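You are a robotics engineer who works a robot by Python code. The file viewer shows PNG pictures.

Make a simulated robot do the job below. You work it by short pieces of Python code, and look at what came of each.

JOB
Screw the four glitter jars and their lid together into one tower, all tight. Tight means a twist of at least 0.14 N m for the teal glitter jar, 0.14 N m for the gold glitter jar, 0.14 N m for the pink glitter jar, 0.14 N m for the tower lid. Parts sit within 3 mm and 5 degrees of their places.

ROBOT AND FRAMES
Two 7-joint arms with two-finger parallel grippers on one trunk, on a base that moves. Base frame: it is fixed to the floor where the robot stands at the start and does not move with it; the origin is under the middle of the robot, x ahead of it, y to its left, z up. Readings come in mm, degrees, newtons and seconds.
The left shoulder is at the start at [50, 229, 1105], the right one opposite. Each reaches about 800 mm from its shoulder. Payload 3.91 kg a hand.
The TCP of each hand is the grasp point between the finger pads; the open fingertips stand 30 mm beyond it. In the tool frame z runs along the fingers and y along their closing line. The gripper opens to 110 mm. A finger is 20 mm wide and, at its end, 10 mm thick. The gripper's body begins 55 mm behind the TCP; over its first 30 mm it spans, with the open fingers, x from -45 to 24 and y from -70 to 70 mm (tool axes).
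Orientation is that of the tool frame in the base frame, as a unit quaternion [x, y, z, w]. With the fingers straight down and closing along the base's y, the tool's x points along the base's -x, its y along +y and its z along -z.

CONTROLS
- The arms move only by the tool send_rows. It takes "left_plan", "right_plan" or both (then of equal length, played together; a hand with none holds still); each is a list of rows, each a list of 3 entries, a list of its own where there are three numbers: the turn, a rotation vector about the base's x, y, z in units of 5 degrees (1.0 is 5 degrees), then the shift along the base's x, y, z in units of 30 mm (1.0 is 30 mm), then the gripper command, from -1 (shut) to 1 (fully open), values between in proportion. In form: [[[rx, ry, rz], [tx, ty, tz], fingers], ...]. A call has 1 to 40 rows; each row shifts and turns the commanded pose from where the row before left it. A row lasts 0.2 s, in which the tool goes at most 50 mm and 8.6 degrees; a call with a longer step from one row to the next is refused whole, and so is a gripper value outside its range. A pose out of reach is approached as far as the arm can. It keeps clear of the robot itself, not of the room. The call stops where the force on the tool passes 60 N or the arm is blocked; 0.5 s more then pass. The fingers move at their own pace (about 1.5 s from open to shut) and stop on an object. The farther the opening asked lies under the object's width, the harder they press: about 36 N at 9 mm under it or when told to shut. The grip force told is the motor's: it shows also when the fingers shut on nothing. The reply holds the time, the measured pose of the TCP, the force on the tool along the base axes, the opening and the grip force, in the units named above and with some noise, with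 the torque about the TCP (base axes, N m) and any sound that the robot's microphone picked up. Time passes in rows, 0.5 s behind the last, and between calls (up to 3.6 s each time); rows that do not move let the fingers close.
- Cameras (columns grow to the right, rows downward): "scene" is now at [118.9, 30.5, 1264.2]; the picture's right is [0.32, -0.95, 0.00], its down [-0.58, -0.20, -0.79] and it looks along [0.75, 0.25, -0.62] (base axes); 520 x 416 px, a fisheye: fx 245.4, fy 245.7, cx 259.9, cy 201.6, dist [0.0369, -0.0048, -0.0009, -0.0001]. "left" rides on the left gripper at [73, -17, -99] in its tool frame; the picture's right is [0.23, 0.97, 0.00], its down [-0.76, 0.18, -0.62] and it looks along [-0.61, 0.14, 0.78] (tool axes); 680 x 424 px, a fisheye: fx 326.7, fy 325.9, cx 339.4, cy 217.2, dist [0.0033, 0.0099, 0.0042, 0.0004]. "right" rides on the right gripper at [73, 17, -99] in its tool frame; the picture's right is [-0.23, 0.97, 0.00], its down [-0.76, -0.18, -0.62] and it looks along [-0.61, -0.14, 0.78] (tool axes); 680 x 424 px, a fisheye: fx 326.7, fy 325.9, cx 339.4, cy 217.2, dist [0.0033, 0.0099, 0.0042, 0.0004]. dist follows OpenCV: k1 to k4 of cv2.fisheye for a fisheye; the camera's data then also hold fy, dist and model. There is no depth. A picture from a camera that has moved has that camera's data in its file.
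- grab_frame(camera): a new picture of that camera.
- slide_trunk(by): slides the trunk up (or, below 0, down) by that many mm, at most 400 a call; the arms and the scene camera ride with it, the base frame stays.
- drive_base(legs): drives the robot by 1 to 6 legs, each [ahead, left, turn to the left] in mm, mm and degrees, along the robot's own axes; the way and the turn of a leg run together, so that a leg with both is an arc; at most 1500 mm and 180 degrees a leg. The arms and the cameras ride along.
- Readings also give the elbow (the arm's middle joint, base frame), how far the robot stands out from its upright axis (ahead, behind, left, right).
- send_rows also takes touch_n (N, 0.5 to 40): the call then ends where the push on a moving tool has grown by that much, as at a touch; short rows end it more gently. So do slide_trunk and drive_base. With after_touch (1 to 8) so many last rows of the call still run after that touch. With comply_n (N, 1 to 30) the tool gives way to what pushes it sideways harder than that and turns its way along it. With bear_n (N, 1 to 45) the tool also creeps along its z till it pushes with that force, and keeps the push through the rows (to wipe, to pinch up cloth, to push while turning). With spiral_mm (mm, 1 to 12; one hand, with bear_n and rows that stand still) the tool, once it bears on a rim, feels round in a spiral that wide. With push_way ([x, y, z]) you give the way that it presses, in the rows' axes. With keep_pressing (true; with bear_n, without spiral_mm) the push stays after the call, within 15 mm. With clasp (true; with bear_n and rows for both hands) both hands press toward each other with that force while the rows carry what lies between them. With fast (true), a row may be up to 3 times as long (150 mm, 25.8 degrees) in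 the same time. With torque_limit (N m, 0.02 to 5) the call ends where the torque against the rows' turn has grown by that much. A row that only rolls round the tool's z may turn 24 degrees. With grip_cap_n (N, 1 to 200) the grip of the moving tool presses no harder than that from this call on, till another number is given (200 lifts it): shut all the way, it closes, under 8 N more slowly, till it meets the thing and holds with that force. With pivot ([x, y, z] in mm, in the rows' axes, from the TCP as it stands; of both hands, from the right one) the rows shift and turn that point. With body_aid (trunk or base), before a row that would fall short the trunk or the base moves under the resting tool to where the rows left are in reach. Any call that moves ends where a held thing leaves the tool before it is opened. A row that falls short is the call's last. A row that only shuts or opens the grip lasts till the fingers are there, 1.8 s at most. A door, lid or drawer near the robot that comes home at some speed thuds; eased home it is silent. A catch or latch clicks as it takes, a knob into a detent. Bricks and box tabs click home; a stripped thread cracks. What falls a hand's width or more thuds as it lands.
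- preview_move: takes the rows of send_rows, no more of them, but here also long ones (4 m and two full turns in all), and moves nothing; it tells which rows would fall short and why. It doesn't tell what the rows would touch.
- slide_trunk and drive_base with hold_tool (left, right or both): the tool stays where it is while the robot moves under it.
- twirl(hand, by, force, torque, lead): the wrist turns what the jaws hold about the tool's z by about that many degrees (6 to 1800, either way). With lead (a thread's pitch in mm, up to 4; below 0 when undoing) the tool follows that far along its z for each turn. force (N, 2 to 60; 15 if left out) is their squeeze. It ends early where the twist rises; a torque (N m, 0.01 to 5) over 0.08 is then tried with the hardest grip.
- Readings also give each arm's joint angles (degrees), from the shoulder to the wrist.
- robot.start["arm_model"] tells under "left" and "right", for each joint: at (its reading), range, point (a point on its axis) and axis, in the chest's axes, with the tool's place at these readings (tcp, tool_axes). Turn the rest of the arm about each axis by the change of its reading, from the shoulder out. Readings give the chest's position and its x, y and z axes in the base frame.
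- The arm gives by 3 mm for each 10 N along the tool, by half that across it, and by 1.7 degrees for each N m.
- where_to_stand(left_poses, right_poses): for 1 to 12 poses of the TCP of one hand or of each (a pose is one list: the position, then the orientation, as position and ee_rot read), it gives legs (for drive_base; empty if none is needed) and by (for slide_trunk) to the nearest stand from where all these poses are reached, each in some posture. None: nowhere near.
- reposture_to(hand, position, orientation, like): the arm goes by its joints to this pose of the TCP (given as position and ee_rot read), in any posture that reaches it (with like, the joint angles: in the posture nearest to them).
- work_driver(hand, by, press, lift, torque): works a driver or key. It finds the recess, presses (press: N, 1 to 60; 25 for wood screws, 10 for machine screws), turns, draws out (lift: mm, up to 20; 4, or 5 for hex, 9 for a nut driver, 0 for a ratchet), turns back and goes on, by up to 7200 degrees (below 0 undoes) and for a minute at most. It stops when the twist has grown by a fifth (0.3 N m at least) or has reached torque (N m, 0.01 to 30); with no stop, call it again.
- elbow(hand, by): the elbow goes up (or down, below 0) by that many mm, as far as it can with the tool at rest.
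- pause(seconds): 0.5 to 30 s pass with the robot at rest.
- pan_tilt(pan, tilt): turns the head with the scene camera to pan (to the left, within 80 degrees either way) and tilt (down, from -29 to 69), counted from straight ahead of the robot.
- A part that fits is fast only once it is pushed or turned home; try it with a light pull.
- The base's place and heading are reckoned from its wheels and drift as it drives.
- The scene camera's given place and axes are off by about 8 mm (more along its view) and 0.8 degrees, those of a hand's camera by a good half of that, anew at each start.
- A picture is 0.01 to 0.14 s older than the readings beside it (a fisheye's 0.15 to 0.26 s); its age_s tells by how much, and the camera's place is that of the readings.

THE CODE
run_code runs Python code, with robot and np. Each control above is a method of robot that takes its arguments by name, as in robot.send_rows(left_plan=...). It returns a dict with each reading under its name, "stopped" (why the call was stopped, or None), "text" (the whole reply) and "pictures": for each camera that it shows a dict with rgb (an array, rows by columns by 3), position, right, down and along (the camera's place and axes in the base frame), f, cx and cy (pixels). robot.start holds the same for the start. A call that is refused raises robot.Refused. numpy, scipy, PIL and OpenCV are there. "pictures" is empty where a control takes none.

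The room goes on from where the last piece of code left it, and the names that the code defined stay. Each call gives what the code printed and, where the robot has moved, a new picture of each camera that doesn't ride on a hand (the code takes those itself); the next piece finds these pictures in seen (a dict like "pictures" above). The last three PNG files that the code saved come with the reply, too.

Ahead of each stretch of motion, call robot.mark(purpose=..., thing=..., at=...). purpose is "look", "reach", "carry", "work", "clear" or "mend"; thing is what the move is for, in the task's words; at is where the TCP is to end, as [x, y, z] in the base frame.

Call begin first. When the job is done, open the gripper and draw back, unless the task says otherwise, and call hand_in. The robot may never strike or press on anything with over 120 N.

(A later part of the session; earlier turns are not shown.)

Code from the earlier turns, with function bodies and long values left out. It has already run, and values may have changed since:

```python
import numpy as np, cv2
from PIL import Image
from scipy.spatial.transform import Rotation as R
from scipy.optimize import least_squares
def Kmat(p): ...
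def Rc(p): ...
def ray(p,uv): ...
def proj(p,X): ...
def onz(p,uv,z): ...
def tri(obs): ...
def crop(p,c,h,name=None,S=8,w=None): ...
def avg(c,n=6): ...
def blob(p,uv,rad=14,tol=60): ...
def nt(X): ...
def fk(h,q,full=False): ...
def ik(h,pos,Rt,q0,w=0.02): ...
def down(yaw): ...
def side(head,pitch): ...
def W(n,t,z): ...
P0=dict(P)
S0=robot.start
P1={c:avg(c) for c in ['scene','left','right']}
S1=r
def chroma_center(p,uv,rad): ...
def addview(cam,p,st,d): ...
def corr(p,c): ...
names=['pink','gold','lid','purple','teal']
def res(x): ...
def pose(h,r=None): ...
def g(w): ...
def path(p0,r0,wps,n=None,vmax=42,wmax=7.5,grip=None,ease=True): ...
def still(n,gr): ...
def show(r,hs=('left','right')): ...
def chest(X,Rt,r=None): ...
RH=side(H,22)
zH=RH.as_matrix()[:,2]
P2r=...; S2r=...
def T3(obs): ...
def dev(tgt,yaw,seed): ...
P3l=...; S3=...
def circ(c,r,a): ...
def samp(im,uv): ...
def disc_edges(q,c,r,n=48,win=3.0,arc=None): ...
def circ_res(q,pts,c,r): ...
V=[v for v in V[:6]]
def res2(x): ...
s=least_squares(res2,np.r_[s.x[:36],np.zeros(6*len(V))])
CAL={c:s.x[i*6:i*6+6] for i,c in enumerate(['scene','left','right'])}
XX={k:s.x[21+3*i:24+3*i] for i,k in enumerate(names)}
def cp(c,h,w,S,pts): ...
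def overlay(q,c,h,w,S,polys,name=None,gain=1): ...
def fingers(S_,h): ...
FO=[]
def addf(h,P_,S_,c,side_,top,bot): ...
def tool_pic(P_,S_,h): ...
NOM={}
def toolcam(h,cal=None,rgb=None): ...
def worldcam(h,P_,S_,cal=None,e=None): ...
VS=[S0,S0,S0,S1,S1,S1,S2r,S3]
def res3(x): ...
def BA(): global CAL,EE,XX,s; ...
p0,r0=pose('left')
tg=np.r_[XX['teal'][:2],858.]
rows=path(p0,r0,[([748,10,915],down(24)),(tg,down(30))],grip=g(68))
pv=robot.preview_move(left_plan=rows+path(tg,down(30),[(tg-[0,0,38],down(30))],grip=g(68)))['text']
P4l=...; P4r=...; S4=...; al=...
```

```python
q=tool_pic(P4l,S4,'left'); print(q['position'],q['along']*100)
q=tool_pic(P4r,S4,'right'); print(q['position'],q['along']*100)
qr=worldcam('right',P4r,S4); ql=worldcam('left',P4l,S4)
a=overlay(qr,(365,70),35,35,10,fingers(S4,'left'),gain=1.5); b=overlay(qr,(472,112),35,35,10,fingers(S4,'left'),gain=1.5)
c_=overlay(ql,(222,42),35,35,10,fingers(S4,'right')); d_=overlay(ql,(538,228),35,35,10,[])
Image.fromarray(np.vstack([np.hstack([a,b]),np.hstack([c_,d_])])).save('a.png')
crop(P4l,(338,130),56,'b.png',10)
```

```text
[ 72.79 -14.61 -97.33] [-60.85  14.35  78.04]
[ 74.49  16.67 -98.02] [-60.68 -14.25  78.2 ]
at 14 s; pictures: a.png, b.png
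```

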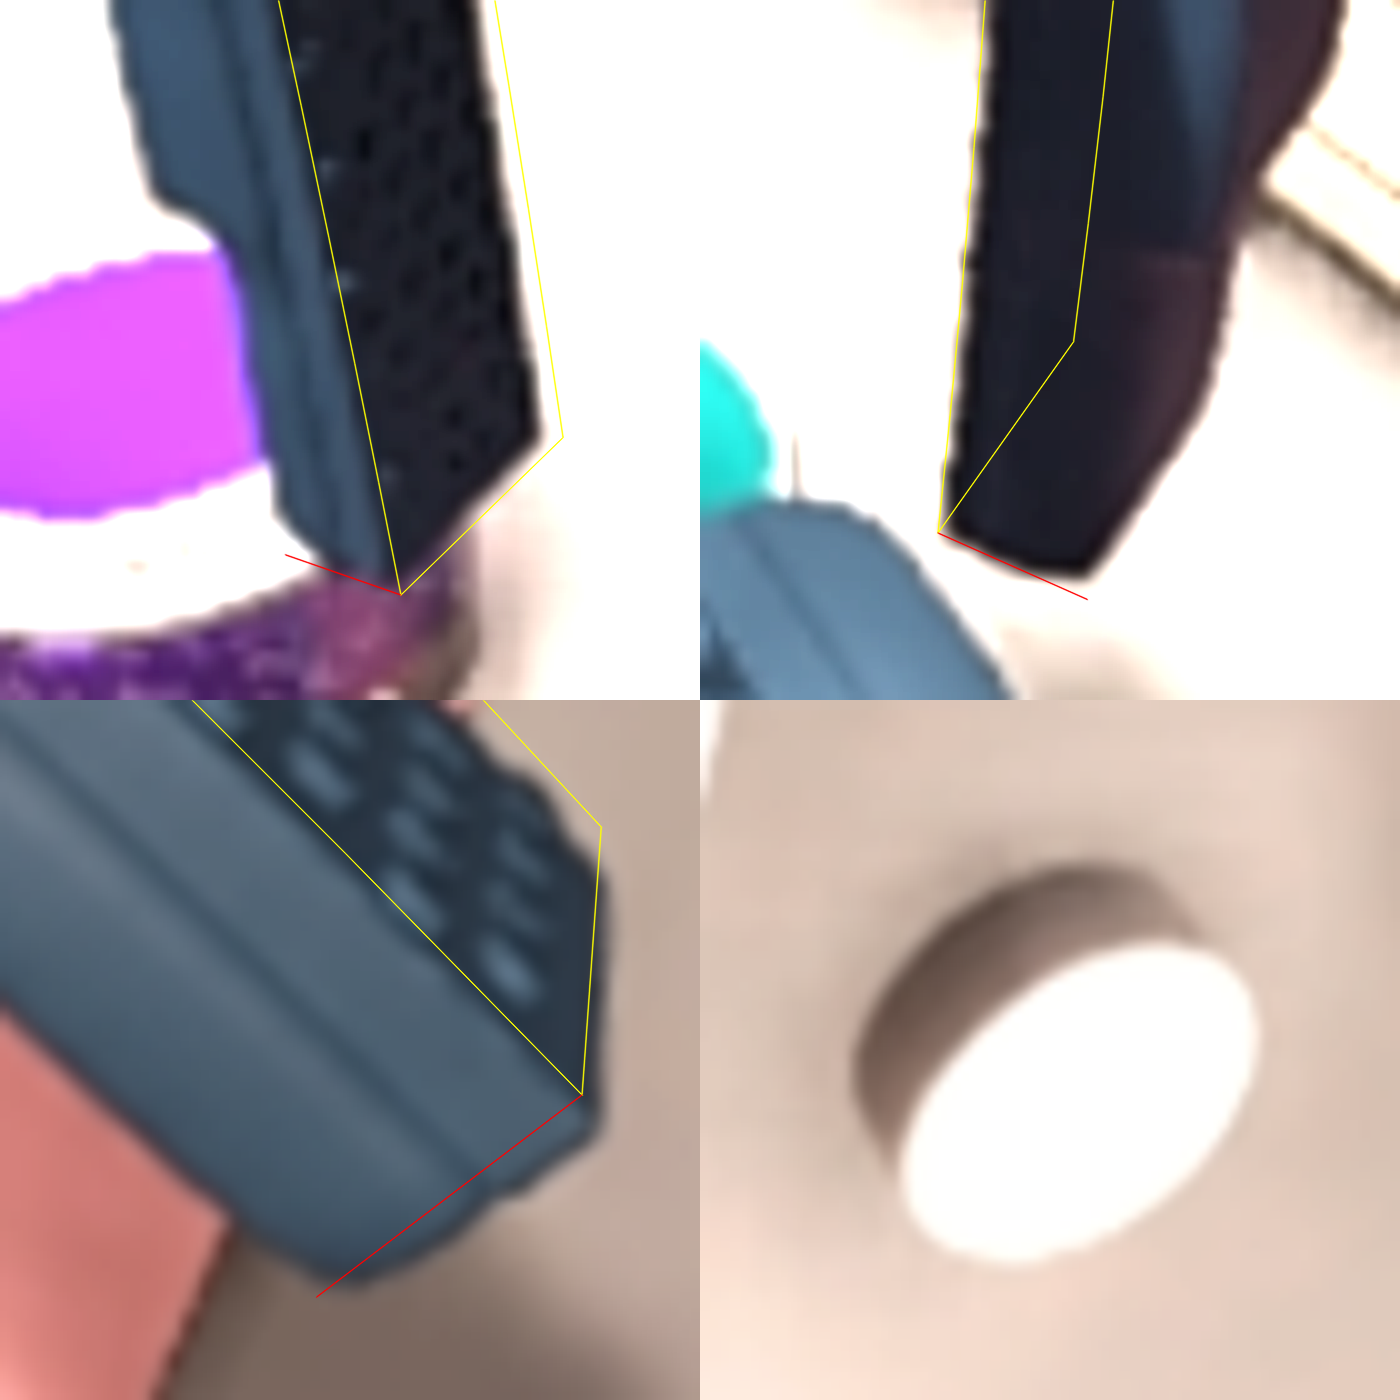

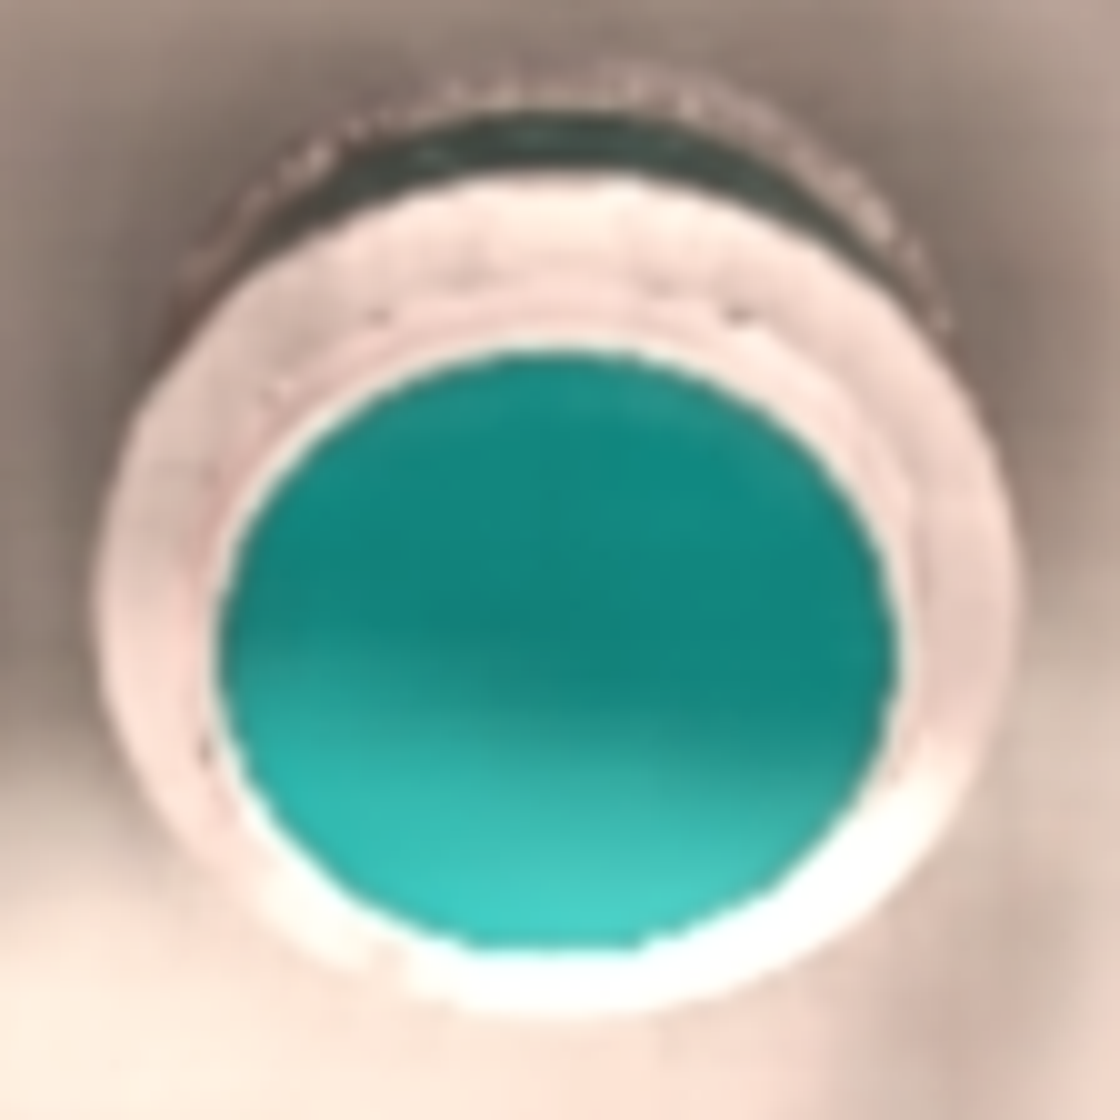

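```python
CH=dict(teal=0,purple=1,gold=2,pink=1); RD=dict(purple=19.5,teal=17.,gold=14.5,pink=12.)
def disc_edges2(q,k,c,r,n=60,win=5.,arc=None):
    im=q['rgb'].astype(float); a=np.linspace(0,2*np.pi,n,endpoint=False) if arc is None else np.radians(np.linspace(*arc,n))
    pts=proj(q,circ(c,r,a)); tg=proj(q,circ(c,r,a+.01))-pts; cc=proj(q,c)[0]; out=[]
    ref=np.median(samp(im,proj(q,circ(c,r*.5,a))),0); ref=ref/np.linalg.norm(ref)
    for u,t in zip(pts,tg):
        nn=np.array([t[1],-t[0]]); nn/=np.linalg.norm(nn); nn*=np.sign(nn@(u-cc))
        s_=np.arange(-win,win+.01,.25); uv=u+np.outer(s_,nn)
        if uv.min()<1 or uv[:,0].max()>im.shape[1]-2 or uv[:,1].max()>im.shape[0]-2: continue
        v=samp(im,uv)
        if v[0]@ref/np.linalg.norm(v[0])<.975 or v[0].max()<80: continue
        L=v@[.299,.587,.114]; gr=np.convolve(np.gradient(L),np.ones(3)/3,'same'); i=np.argmax(gr)
        if i<4 or i>len(L)-5: continue
        lo=L[max(i-8,0):i].mean() if False else L[max(i-8,0)]; hi=L[i:i+9].max()
        if hi-lo<25 or v[i:i+9].min(1).max()<150: continue
        th_=(lo+hi)/2; j=max(i-8,0)+np.argmax(L[max(i-8,0):]>th_)
        out.append(uv[j-1]+(uv[j]-uv[j-1])*(th_-L[j-1])/(L[j]-L[j-1]))
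    return np.array(out)
def fit_disc(q,k,c,arc=None,fixr=False,win=7.):
    c=np.array(c,float); x=np.array([c[0],c[1],RD[k]])
    for w_ in (win,3.5,3.):
        e=disc_edges2(q,k,[x[0],x[1],c[2]],x[2],win=w_,arc=arc)
        f=least_squares(lambda x:np.r_[circ_res(q,e,[x[0],x[1],c[2]],x[2]),(x[2]-RD[k])*(30 if fixr else .01)],x,loss='soft_l1',f_scale=.3); x=f.x
    return np.array([x[0],x[1],c[2]]),x[2],len(e),f.fun.std()
ql=worldcam('left',P4l,S4)
o={}
for k in ('teal','purple'):
    c,r_,n,sd_=fit_disc(ql,k,XX[k]); print(k,c,r_,n,sd_); o[k]=proj(ql,c)[0]
sh=cp((538,228),35,35,10,[(199,465),(240,545),(320,565),(430,530),(520,440),(562,345),(535,268),(465,240),(370,265),(255,350)])
f=least_squares(lambda x:circ_res(ql,sh,[x[0],x[1],XX['lid'][2]],x[2]),[*XX['lid'][:2],17]); print('lid',f.x); o['lid']=proj(ql,[*f.x[:2],XX['lid'][2]])[0]
V=V[:8]+[('left',P4l,1,o)]; VS=VS[:8]+[S4]
# improve the close right view
q=worldcam('right',P2r,S2r)
for k in ('teal','purple'):
    c,r_,n,sd_=fit_disc(q,k,XX[k]); print('R',k,c,r_,n,sd_); V[6][3][k]=proj(q,c)[0]
XO=[] # view idx of camera, view idx of the other hand, hand, side, xsign, uv
for sd_,xs,c,u in ((1,1,(365,70),(400,592)),(1,-1,(365,70),(545,437)),(-1,1,(472,112),(243,528))): XO.append((6,8,sd_,xs,cp(c,35,35,10,[u])[0]))
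for sd_,xs,c,u in ((1,1,(222,42),(603,425)),(1,-1,(222,42),(608,180))): XO.append((8,6,sd_,xs,cp(c,35,35,10,[u])[0]))
def pose_mix(h,P_,S_,m):
    p,r_=pose(h,S_); r2=R.from_matrix(Rc(P_)@Rc(NOM[h]).T); p2=P_['position']-r2.apply(NOM[h]['position'])
    return p+m*(p2-p),R.from_rotvec(m*(r2*r_.inv()).as_rotvec())*r_
def wcam(h,rgb,p,r_,cal=None):
    q=toolcam(h,cal,rgb); q['position']=p+r_.apply(q['position'])
    for k in ('right','down','along'): q[k]=r_.apply(q[k])
    return q
def res4(x,m):
    C={c:x[i*6:i*6+6] for i,c in enumerate(['scene','left','right'])}; b=x[18:21]; X=x[21:36].reshape(-1,3); F=x[36:39]; E=x[39:].reshape(-1,6)
    out=[C['scene'][:3]/5,C['scene'][3:]/.5,C['left'][:3]/2.7,C['left'][3:]/.3,C['right'][:3]/2.7,C['right'][3:]/.3,b/np.array([3,3,.2]),F/np.array([.6,.4,.5]),(E/np.array([.6]*3+[.12]*3)).ravel()]
    out.append((X[[0,1,3],2]-X[4,2])/.3); Q={};T={}
    for j,(cam,p,st,o) in enumerate(V):
        if cam=='scene': q=corr(p,C[cam]+E[j])
        else:
            pp,rr_=pose_mix(cam,p,VS[j],m); T[j]=(pp+E[j][:3],R.from_rotvec(np.radians(E[j][3:]))*rr_); q=wcam(cam,None,*T[j],C[cam])
        Q[j]=q
        for k,uv in o.items():
            Y=X[names.index(k)]
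            if st==0: Y=R.from_euler('z',b[2],degrees=True).apply(Y-[310,0,0])+[310+b[0],b[1],0]
            out.append((proj(q,Y)[0]-uv)/.35)
    for h,P_,S_,sd_,xs,uv in FO:
        out.append((proj(toolcam(h,C[h]),[xs*(10+F[1]),sd_*(S_[h+'_width']/2+F[2]),30+F[0]])[0]-uv)/.6)
    for j,i,sd_,xs,uv in XO:
        h=V[i][0]; Y=T[i][0]+T[i][1].apply([xs*(10+F[1]),sd_*(VS[i][h+'_width']/2+F[2]),30+F[0]])
        out.append((proj(Q[j],Y)[0]-uv)/.8)
    res4.T=T
    return np.concatenate(out)
SOL={}
for m in (0,1):
    s=least_squares(res4,np.r_[s.x[:39],np.zeros(6*len(V))],args=(m,)); res4(s.x,m); SOL[m]=s.x.copy()
    print('mix',m,'cost',2*s.cost); print(s.x[:21].reshape(-1,6-3).ravel(),s.x[36:39]); print(s.x[21:36].reshape(-1,3)); print(s.x[39:].reshape(-1,6)[4:])
    for j,k in ((8,'teal'),(6,'purple')):
        pp,rr_=res4.T[j]; Y=s.x[21:36].reshape(-1,3)[names.index(k)]; print(k,'in tool',rr_.inv().apply(Y-pp),'tool true - read',pp-pose(V[j][0],VS[j])[0])
    print(s.fun[-10:]*.8)
```

```text
teal [761.47 -21.6  808.48] 17.324385209294302 60 0.18091645565969816
purple [736.15  64.56 808.39] 19.27594607184244 39 0.15812509654866375
lid [710.3  157.26  17.51]
R teal [761.65 -20.09 808.48] 17.195586797904458 52 0.22274354346015546
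R purple [736.76  66.98 808.39] 19.601526331250135 60 0.241118838088858
mix 0 cost 73.58255383382762
[ 2.17 -0.6  -1.78  0.02  0.42  0.17  1.69  3.62 -2.51 -0.55 -0.07 -0.03 -2.08  2.73  2.27  0.34 -0.21 -0.1   1.46 -3.28  0.04] [ 0.65 -0.4   0.65]
[[625.6  399.08 809.43]
 [680.6  331.25 809.3 ]
 [710.96 159.97 788.58]
 [736.82  66.23 809.33]
 [761.83 -20.85 809.36]]
[[-0.14  0.73  0.19  0.17  0.03 -0.05]
 [ 0.06 -0.22  0.05 -0.04 -0.01  0.01]
 [ 0.34  0.62 -0.39  0.02 -0.   -0.08]
 [-0.75 -1.83 -0.65 -0.38  0.09  0.11]
 [ 0.53  0.55  0.75  0.1   0.01 -0.09]]
teal in tool [ 0.83  0.35 49.99] tool true - read [0.53 0.55 0.75]
purple in tool [  7.43   0.76 182.7 ] tool true - read [ 0.34  0.62 -0.39]
[-0.67 -0.55  0.36 -0.08 -0.16  0.07 -0.74  0.34  0.23 -0.8 ]
mix 1 cost 77.57153155504524
[ 1.54 -0.8  -1.76  0.02  0.37  0.16  1.35  3.79 -3.02 -0.54  0.01  0.01 -2.01  2.98  1.91  0.37 -0.23 -0.11  1.39 -3.4   0.01] [ 0.45 -0.39  0.75]
[[624.76 399.94 810.03]
 [679.73 332.14 809.89]
 [710.11 161.   789.21]
 [736.17  67.41 809.86]
 [761.24 -19.48 809.92]]
[[-0.34  0.64  0.25  0.16  0.08 -0.11]
 [-0.41  0.05 -0.03  0.01  0.07 -0.02]
 [ 0.15  0.83 -1.   -0.05  0.02 -0.03]
 [-0.29 -1.43 -0.5  -0.33  0.01  0.16]
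 [ 0.95 -0.29  1.43  0.06  0.   -0.07]]
teal in tool [ 1.45  0.05 48.65] tool true - read [ 0.25  2.4  -0.02]
purple in tool [  7.71   0.79 181.98] tool true - read [-0.01  2.32 -0.3 ]
[-0.52 -0.04  0.41  0.39 -0.1   0.48 -0.82  0.37  0.09 -1.08]
at 14 s; pictures: none, as the robot has not moved
```

```python
xm=(SOL[0]+SOL[1])/2
CAL={c:xm[i*6:i*6+6] for i,c in enumerate(['scene','left','right'])}
XX={k:SOL[0][21+3*i:24+3*i] for i,k in enumerate(names)}
p0,r0=pose('left'); d=r0.apply([1.1,0.2,34.8])
robot.mark(purpose='reach',thing='teal glitter jar',at=list(map(float,p0+d)))
last=robot.send_rows(left_plan=path(p0,r0,[(p0+d,r0)],n=4,grip=g(62))); show(last,['left']); print(p0+d)
def flip(q):
    "tool frame camera with z up so horizontal-circle fits work: x, -y, -z"
    q=dict(q); M=np.diag([1,-1,-1.])
    for k in ('position','right','down','along'): q[k]=M@q[k]
    return q
def in_tool(P_,k,z,xy=(0,0),fixr=False):
    q=flip(toolcam('left',rgb=P_['rgb'])); c,r_,n,sd_=fit_disc(q,k,[xy[0],-xy[1],-z],fixr=fixr); return np.array([c[0],-c[1],-c[2]]),r_,n,sd_
P5l=avg('left'); P5r=avg('right'); S5=last
for z in (13.5,14.5,15.5): print(in_tool(P5l,'teal',z))
q=flip(toolcam('left',rgb=P5l['rgb']))
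overlay(q,(340,170),100,150,4,[(circ([0,0,-14.5],17.2,al),(255,0,0)),(circ([0,0,-19.5],24.5,al),(255,0,0))],'l.png')
crop(P5r,(420,130),70,'r.png',7,w=90)
```

```text
t 15.3 stopped: None
left [760.9 -19.8 823.5] z [ 0.  0. -1.] xaz -150.2 F [-0.3, 0.0, 0.0] M [0.02, 0.04, -0.04] w 61.7 gf 0.1 q [92.5, -9.4, -111.4, 69.9, 100.1, -70.6, 95.4]
["left joints allow a turn about the tool's z of: [260.0, -80.0]"]
[761.11 -21.76 823.8 ]
(array([ 1.85,  0.22, 13.5 ]), np.float64(17.255185570326383), 60, np.float64(0.16170487012819296))
(array([ 1.25,  0.35, 14.5 ]), np.float64(17.402623507021133), 60, np.float64(0.1619361376384169))
(array([ 0.64,  0.49, 15.5 ]), np.float64(17.550183093252095), 60, np.float64(0.16171234966698939))
at 15 s; pictures: scene, l.png, r.png
```

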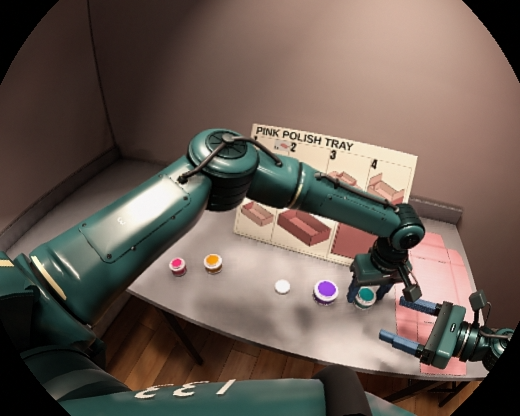

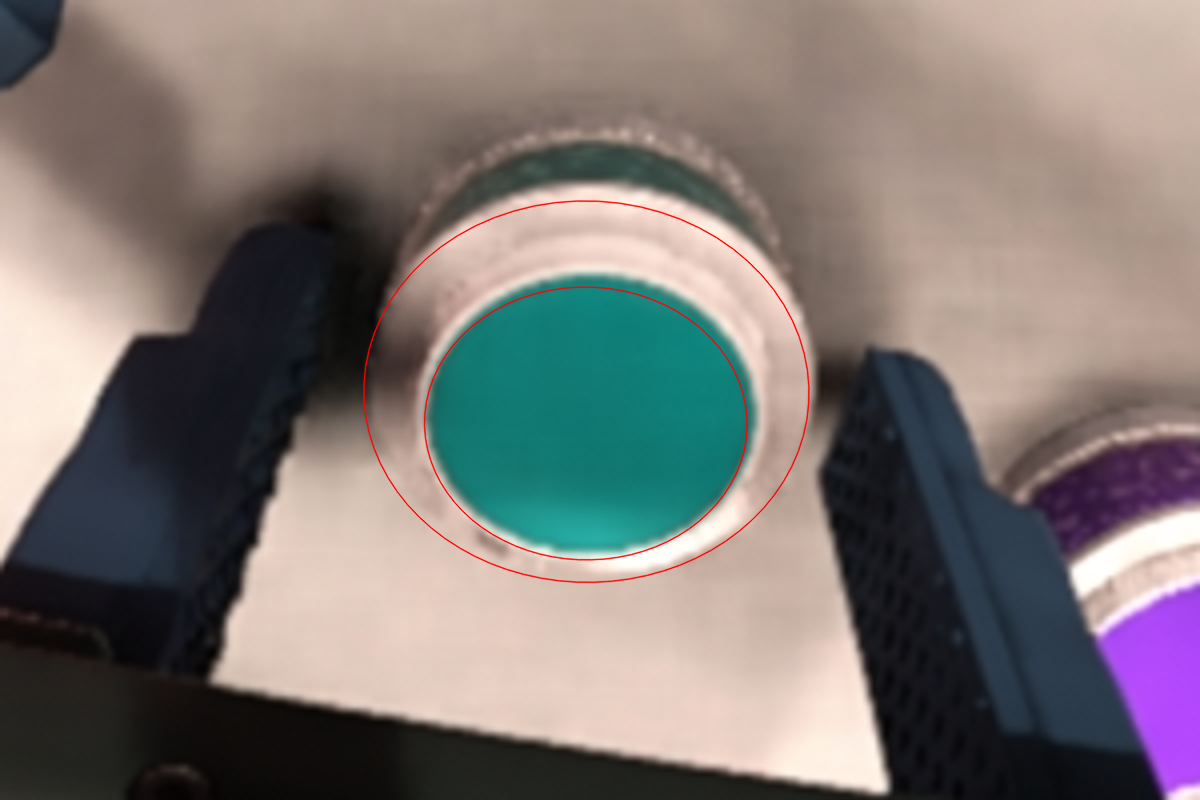

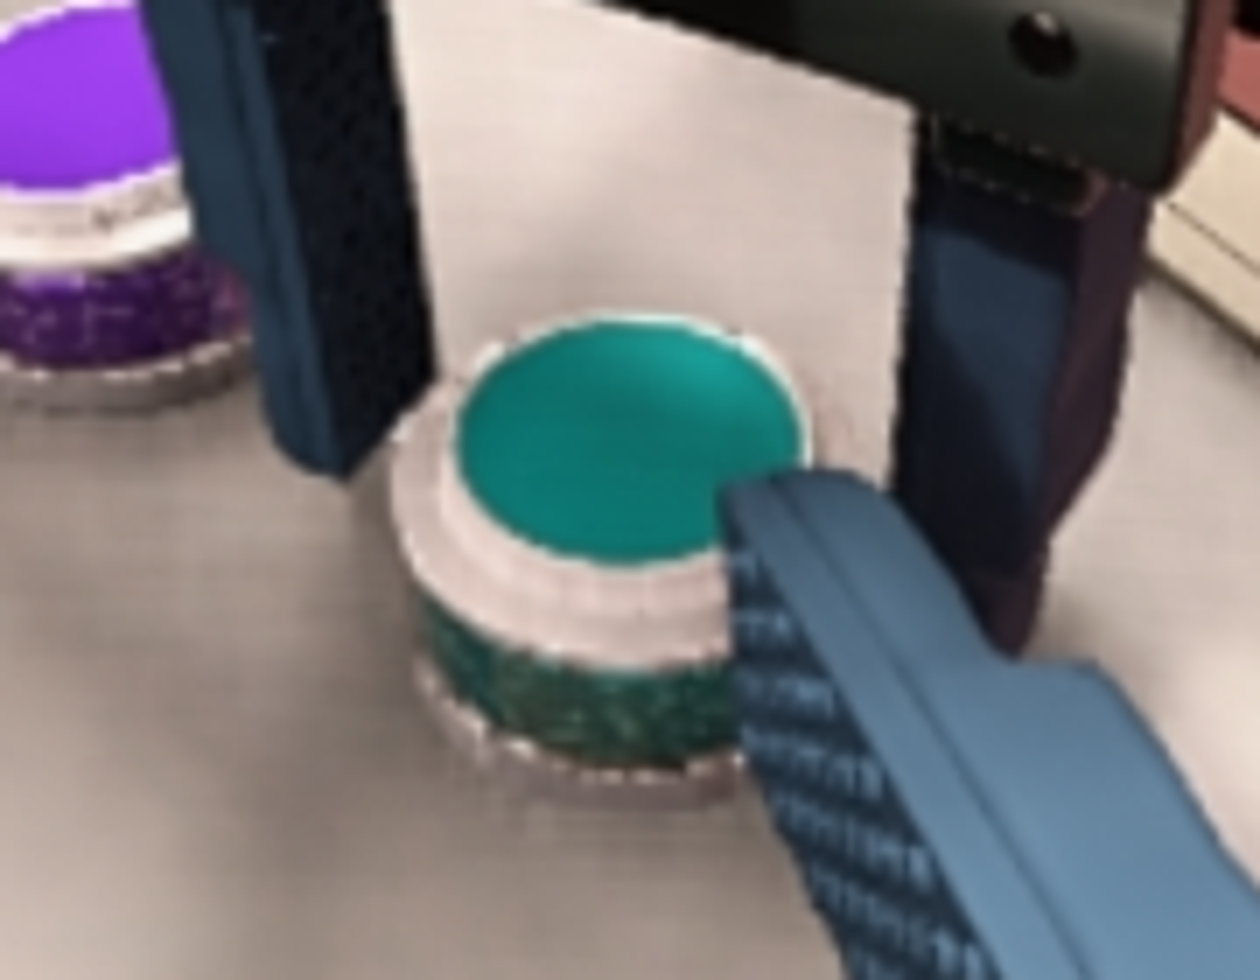

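```python
p0,r0=pose('left'); d=r0.apply([1.3,0.3,0])
last=robot.send_rows(left_plan=[[[0,0,0],list(map(float,d/30)),g(57)],[[0,0,0],[0,0,0],-1]]+still(1,-1),grip_cap_n=20); show(last,['left'])
P6l=avg('left'); S6=last
for z in (13.5,14.5,15.5): print(in_tool(P6l,'teal',z))
q=flip(toolcam('left',rgb=P6l['rgb']))
overlay(q,(340,170),100,150,4,[(circ([0,0,-14.5],17.2,al),(255,0,0)),(circ([0,0,-19.5],24.5,al),(255,0,0))],'l.png')
```

```text
t 16.6 stopped: None
left [760.8 -22.3 822.3] z [ 0.  0. -1.] xaz -150.2 F [-0.6, -0.3, 0.0] M [0.01, 0.02, 0.0] w 47.7 gf 17.1 q [92.5, -9.4, -111.4, 70.1, 100.0, -70.6, 95.7]
["left joints allow a turn about the tool's z of: [260.0, -80.0]"]
(array([-0.08,  0.08, 13.5 ]), np.float64(17.437074339812803), 58, np.float64(0.1482117032041881))
(array([-0.7 ,  0.21, 14.5 ]), np.float64(17.586143948717286), 58, np.float64(0.14821100611640917))
(array([-1.32,  0.34, 15.5 ]), np.float64(17.73520996863373), 58, np.float64(0.14821095185782043))
at 17 s; pictures: scene, l.png
```

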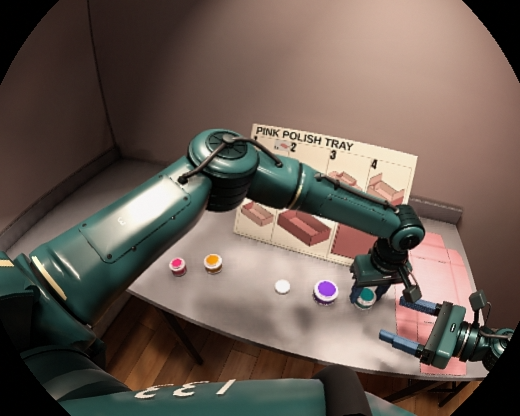

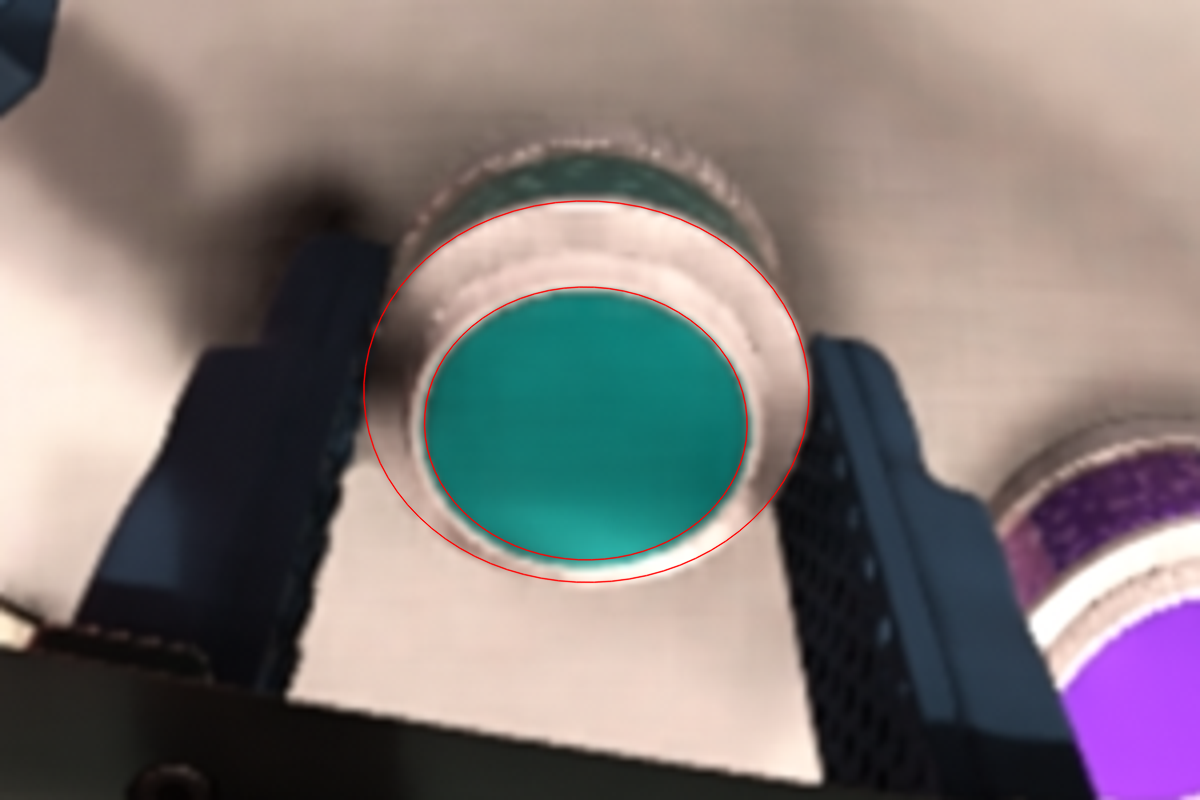

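```python
ZT=779.2
pp=np.array([736.6,66.3])
p0,r0=pose('left'); tgL=np.r_[pp,868.]
rowsL=path(p0,r0,[(p0+[-1,4,32],r0),([748,30,874],r0),(tgL,down(30))],n=9,grip=-1)
pr,rr0=pose('right'); hold=np.r_[pp,ZT+14.5]-22*zH; tgR=hold+[0,0,4]
rowsR=path(pr,rr0,[(tgR-40*zH+[0,0,3],RH),(tgR,RH)],n=10,grip=g(76))
rowsR=still(4,g(80))+rowsR; rowsL=rowsL+still(len(rowsR)-len(rowsL),-1)
print(robot.preview_move(left_plan=rowsL,right_plan=rowsR)['text'])
# what the later screwing stroke would meet
extraL=[[[0,0,0],[0,0,-20/30],-1]]+[[[0,0,-4],[0,0,0],-1]]*13
extraR=[[[0,0,0],[0,0,-4/30],g(54)]]+still(13,g(54))
print(robot.preview_move(left_plan=rowsL+extraL,right_plan=rowsR+extraR)['text'])
```

```text
every row is in reach
every row is in reach
at 17 s; pictures: scene
```

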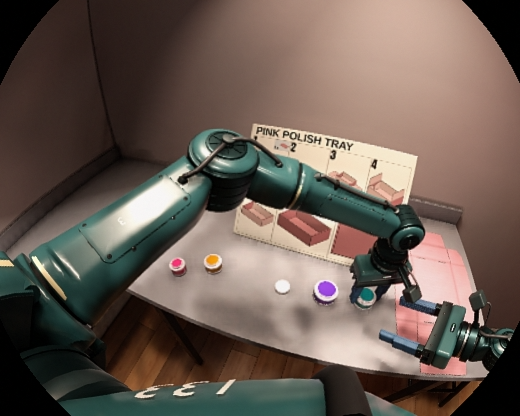

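```python
robot.mark(purpose='carry',thing='teal glitter jar',at=list(map(float,tgL)))
last=robot.send_rows(left_plan=rowsL,right_plan=rowsR); show(last); print(tgL,tgR,last['right_elbow'])
P7l=avg('left'); P7r=avg('right'); S7=last
print(in_tool(P7l,'teal',13.3))
Image.fromarray(P7l['rgb']).resize((1360,848),Image.BICUBIC).save('l.png')
Image.fromarray(P7r['rgb']).resize((1360,848),Image.BICUBIC).save('r.png')
```

```text
t 19.9 stopped: None
left [734.1  66.3 870.5] z [-0.  0. -1.] xaz -150.0 F [0.0, 0.1, -0.5] M [0.02, 0.0, 0.0] w 47.7 gf 17.2 q [101.2, 8.0, -111.0, 91.1, 101.5, -70.9, 97.6]
right [732.3  47.3 805. ] z [ 0.25  0.89 -0.38] xaz 73.9 F [0.5, -0.4, 0.1] M [0.04, 0.01, -0.02] w 75.9 gf 0.2 q [74.4, 46.5, -117.3, 113.3, -54.7, -15.1, -57.3]
["left joints allow a turn about the tool's z of: [270.0, -100.0]", "right joints allow a turn about the tool's z of: [360.0, -140.0]"]
[736.6  66.3 868. ] [730.98  46.69 805.94] [660.3, -379.1, 1031.5]
(array([ 0.06,  0.03, 13.3 ]), np.float64(17.405178047143224), 48, np.float64(0.1786946105698175))
at 20 s; pictures: scene, l.png, r.png
```

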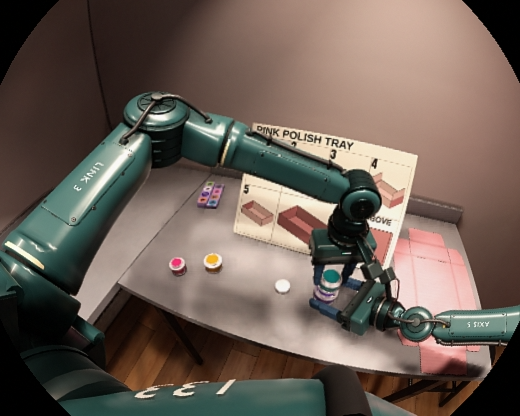

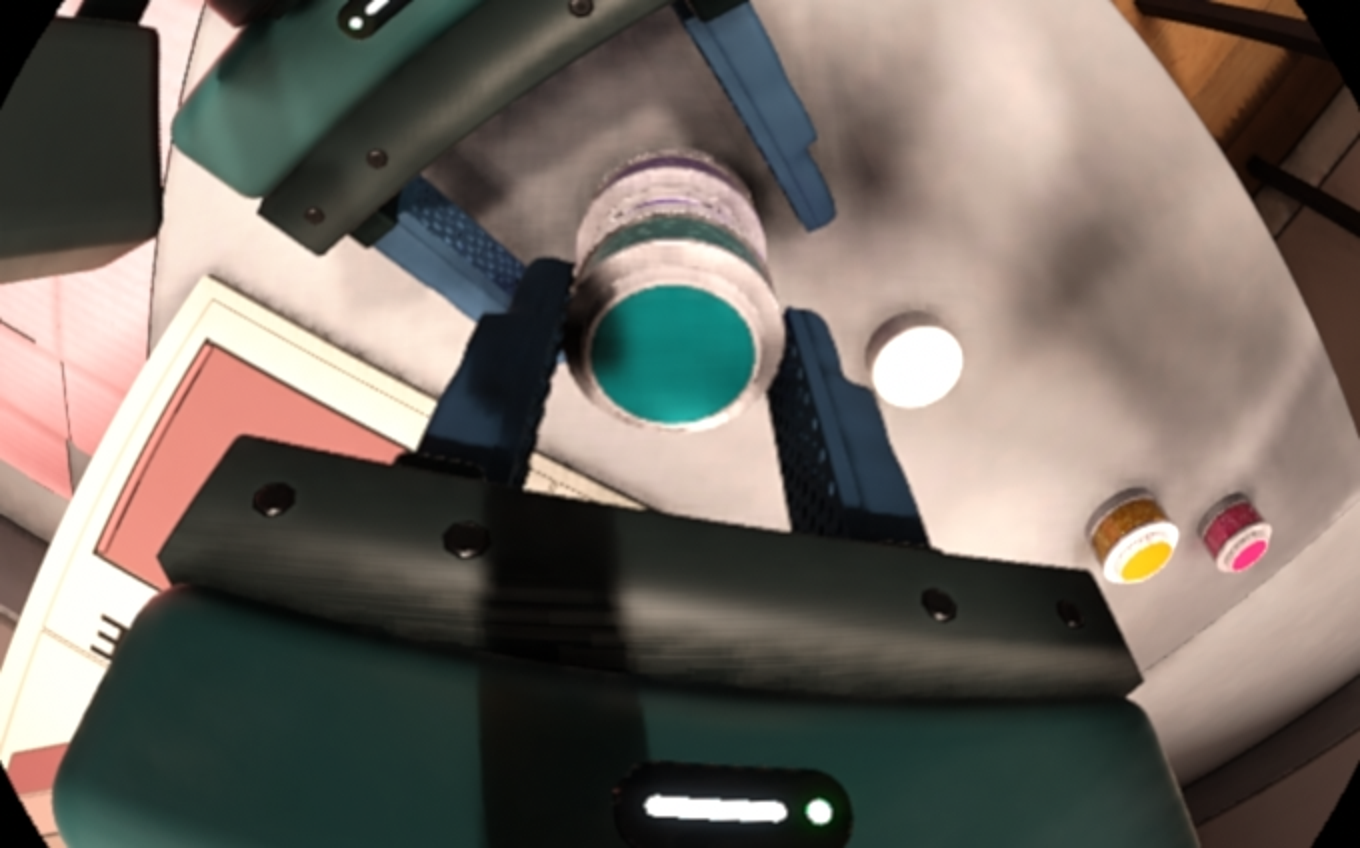

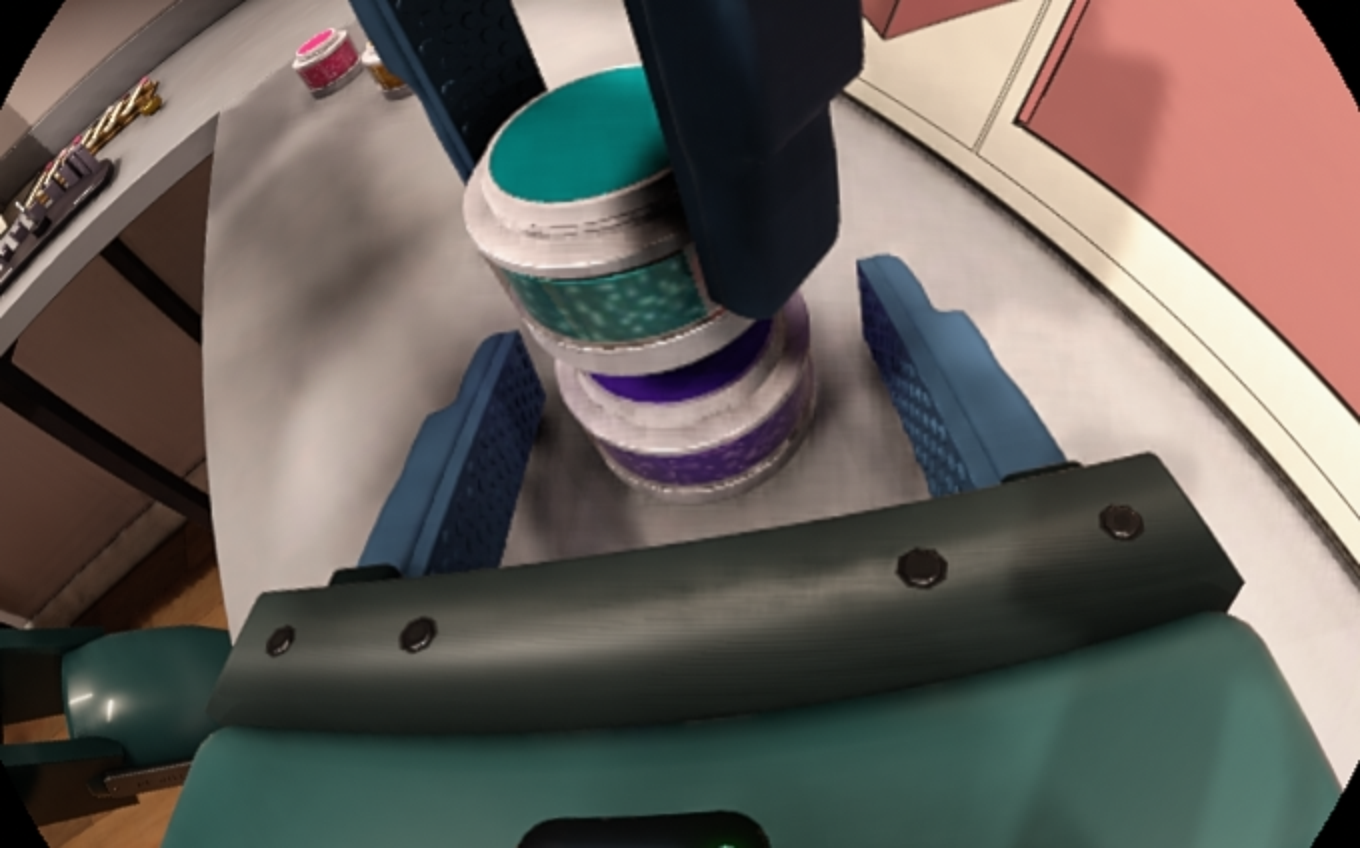

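```python
qr=worldcam('right',P7r,S7); ql=worldcam('left',P7l,S7)
def jar(c,zb,rb,rd,col=(255,255,0)):
    return [(circ([c[0],c[1],zb],rb,al),col),(circ([c[0],c[1],zb+25],rb,al),col),(circ([c[0],c[1],zb+30],rd,al),col)]
pL,rL=pose('left')
overlay(qr,(325,145),120,120,6,jar(pp,ZT,27,19.7)+jar(pL,pL[2]-43.3,24.5,17.3,(255,0,0)),'r.png',gain=1.2)
crop(P7r,(325,145),120,'a.png',6)
overlay(ql,(338,125),60,70,10,jar(pp,ZT,27,19.7)+jar(pL,pL[2]-43.3,24.5,17.3,(255,0,0)),'l.png')
```

```text
at 20 s; pictures: r.png, a.png, l.png
```

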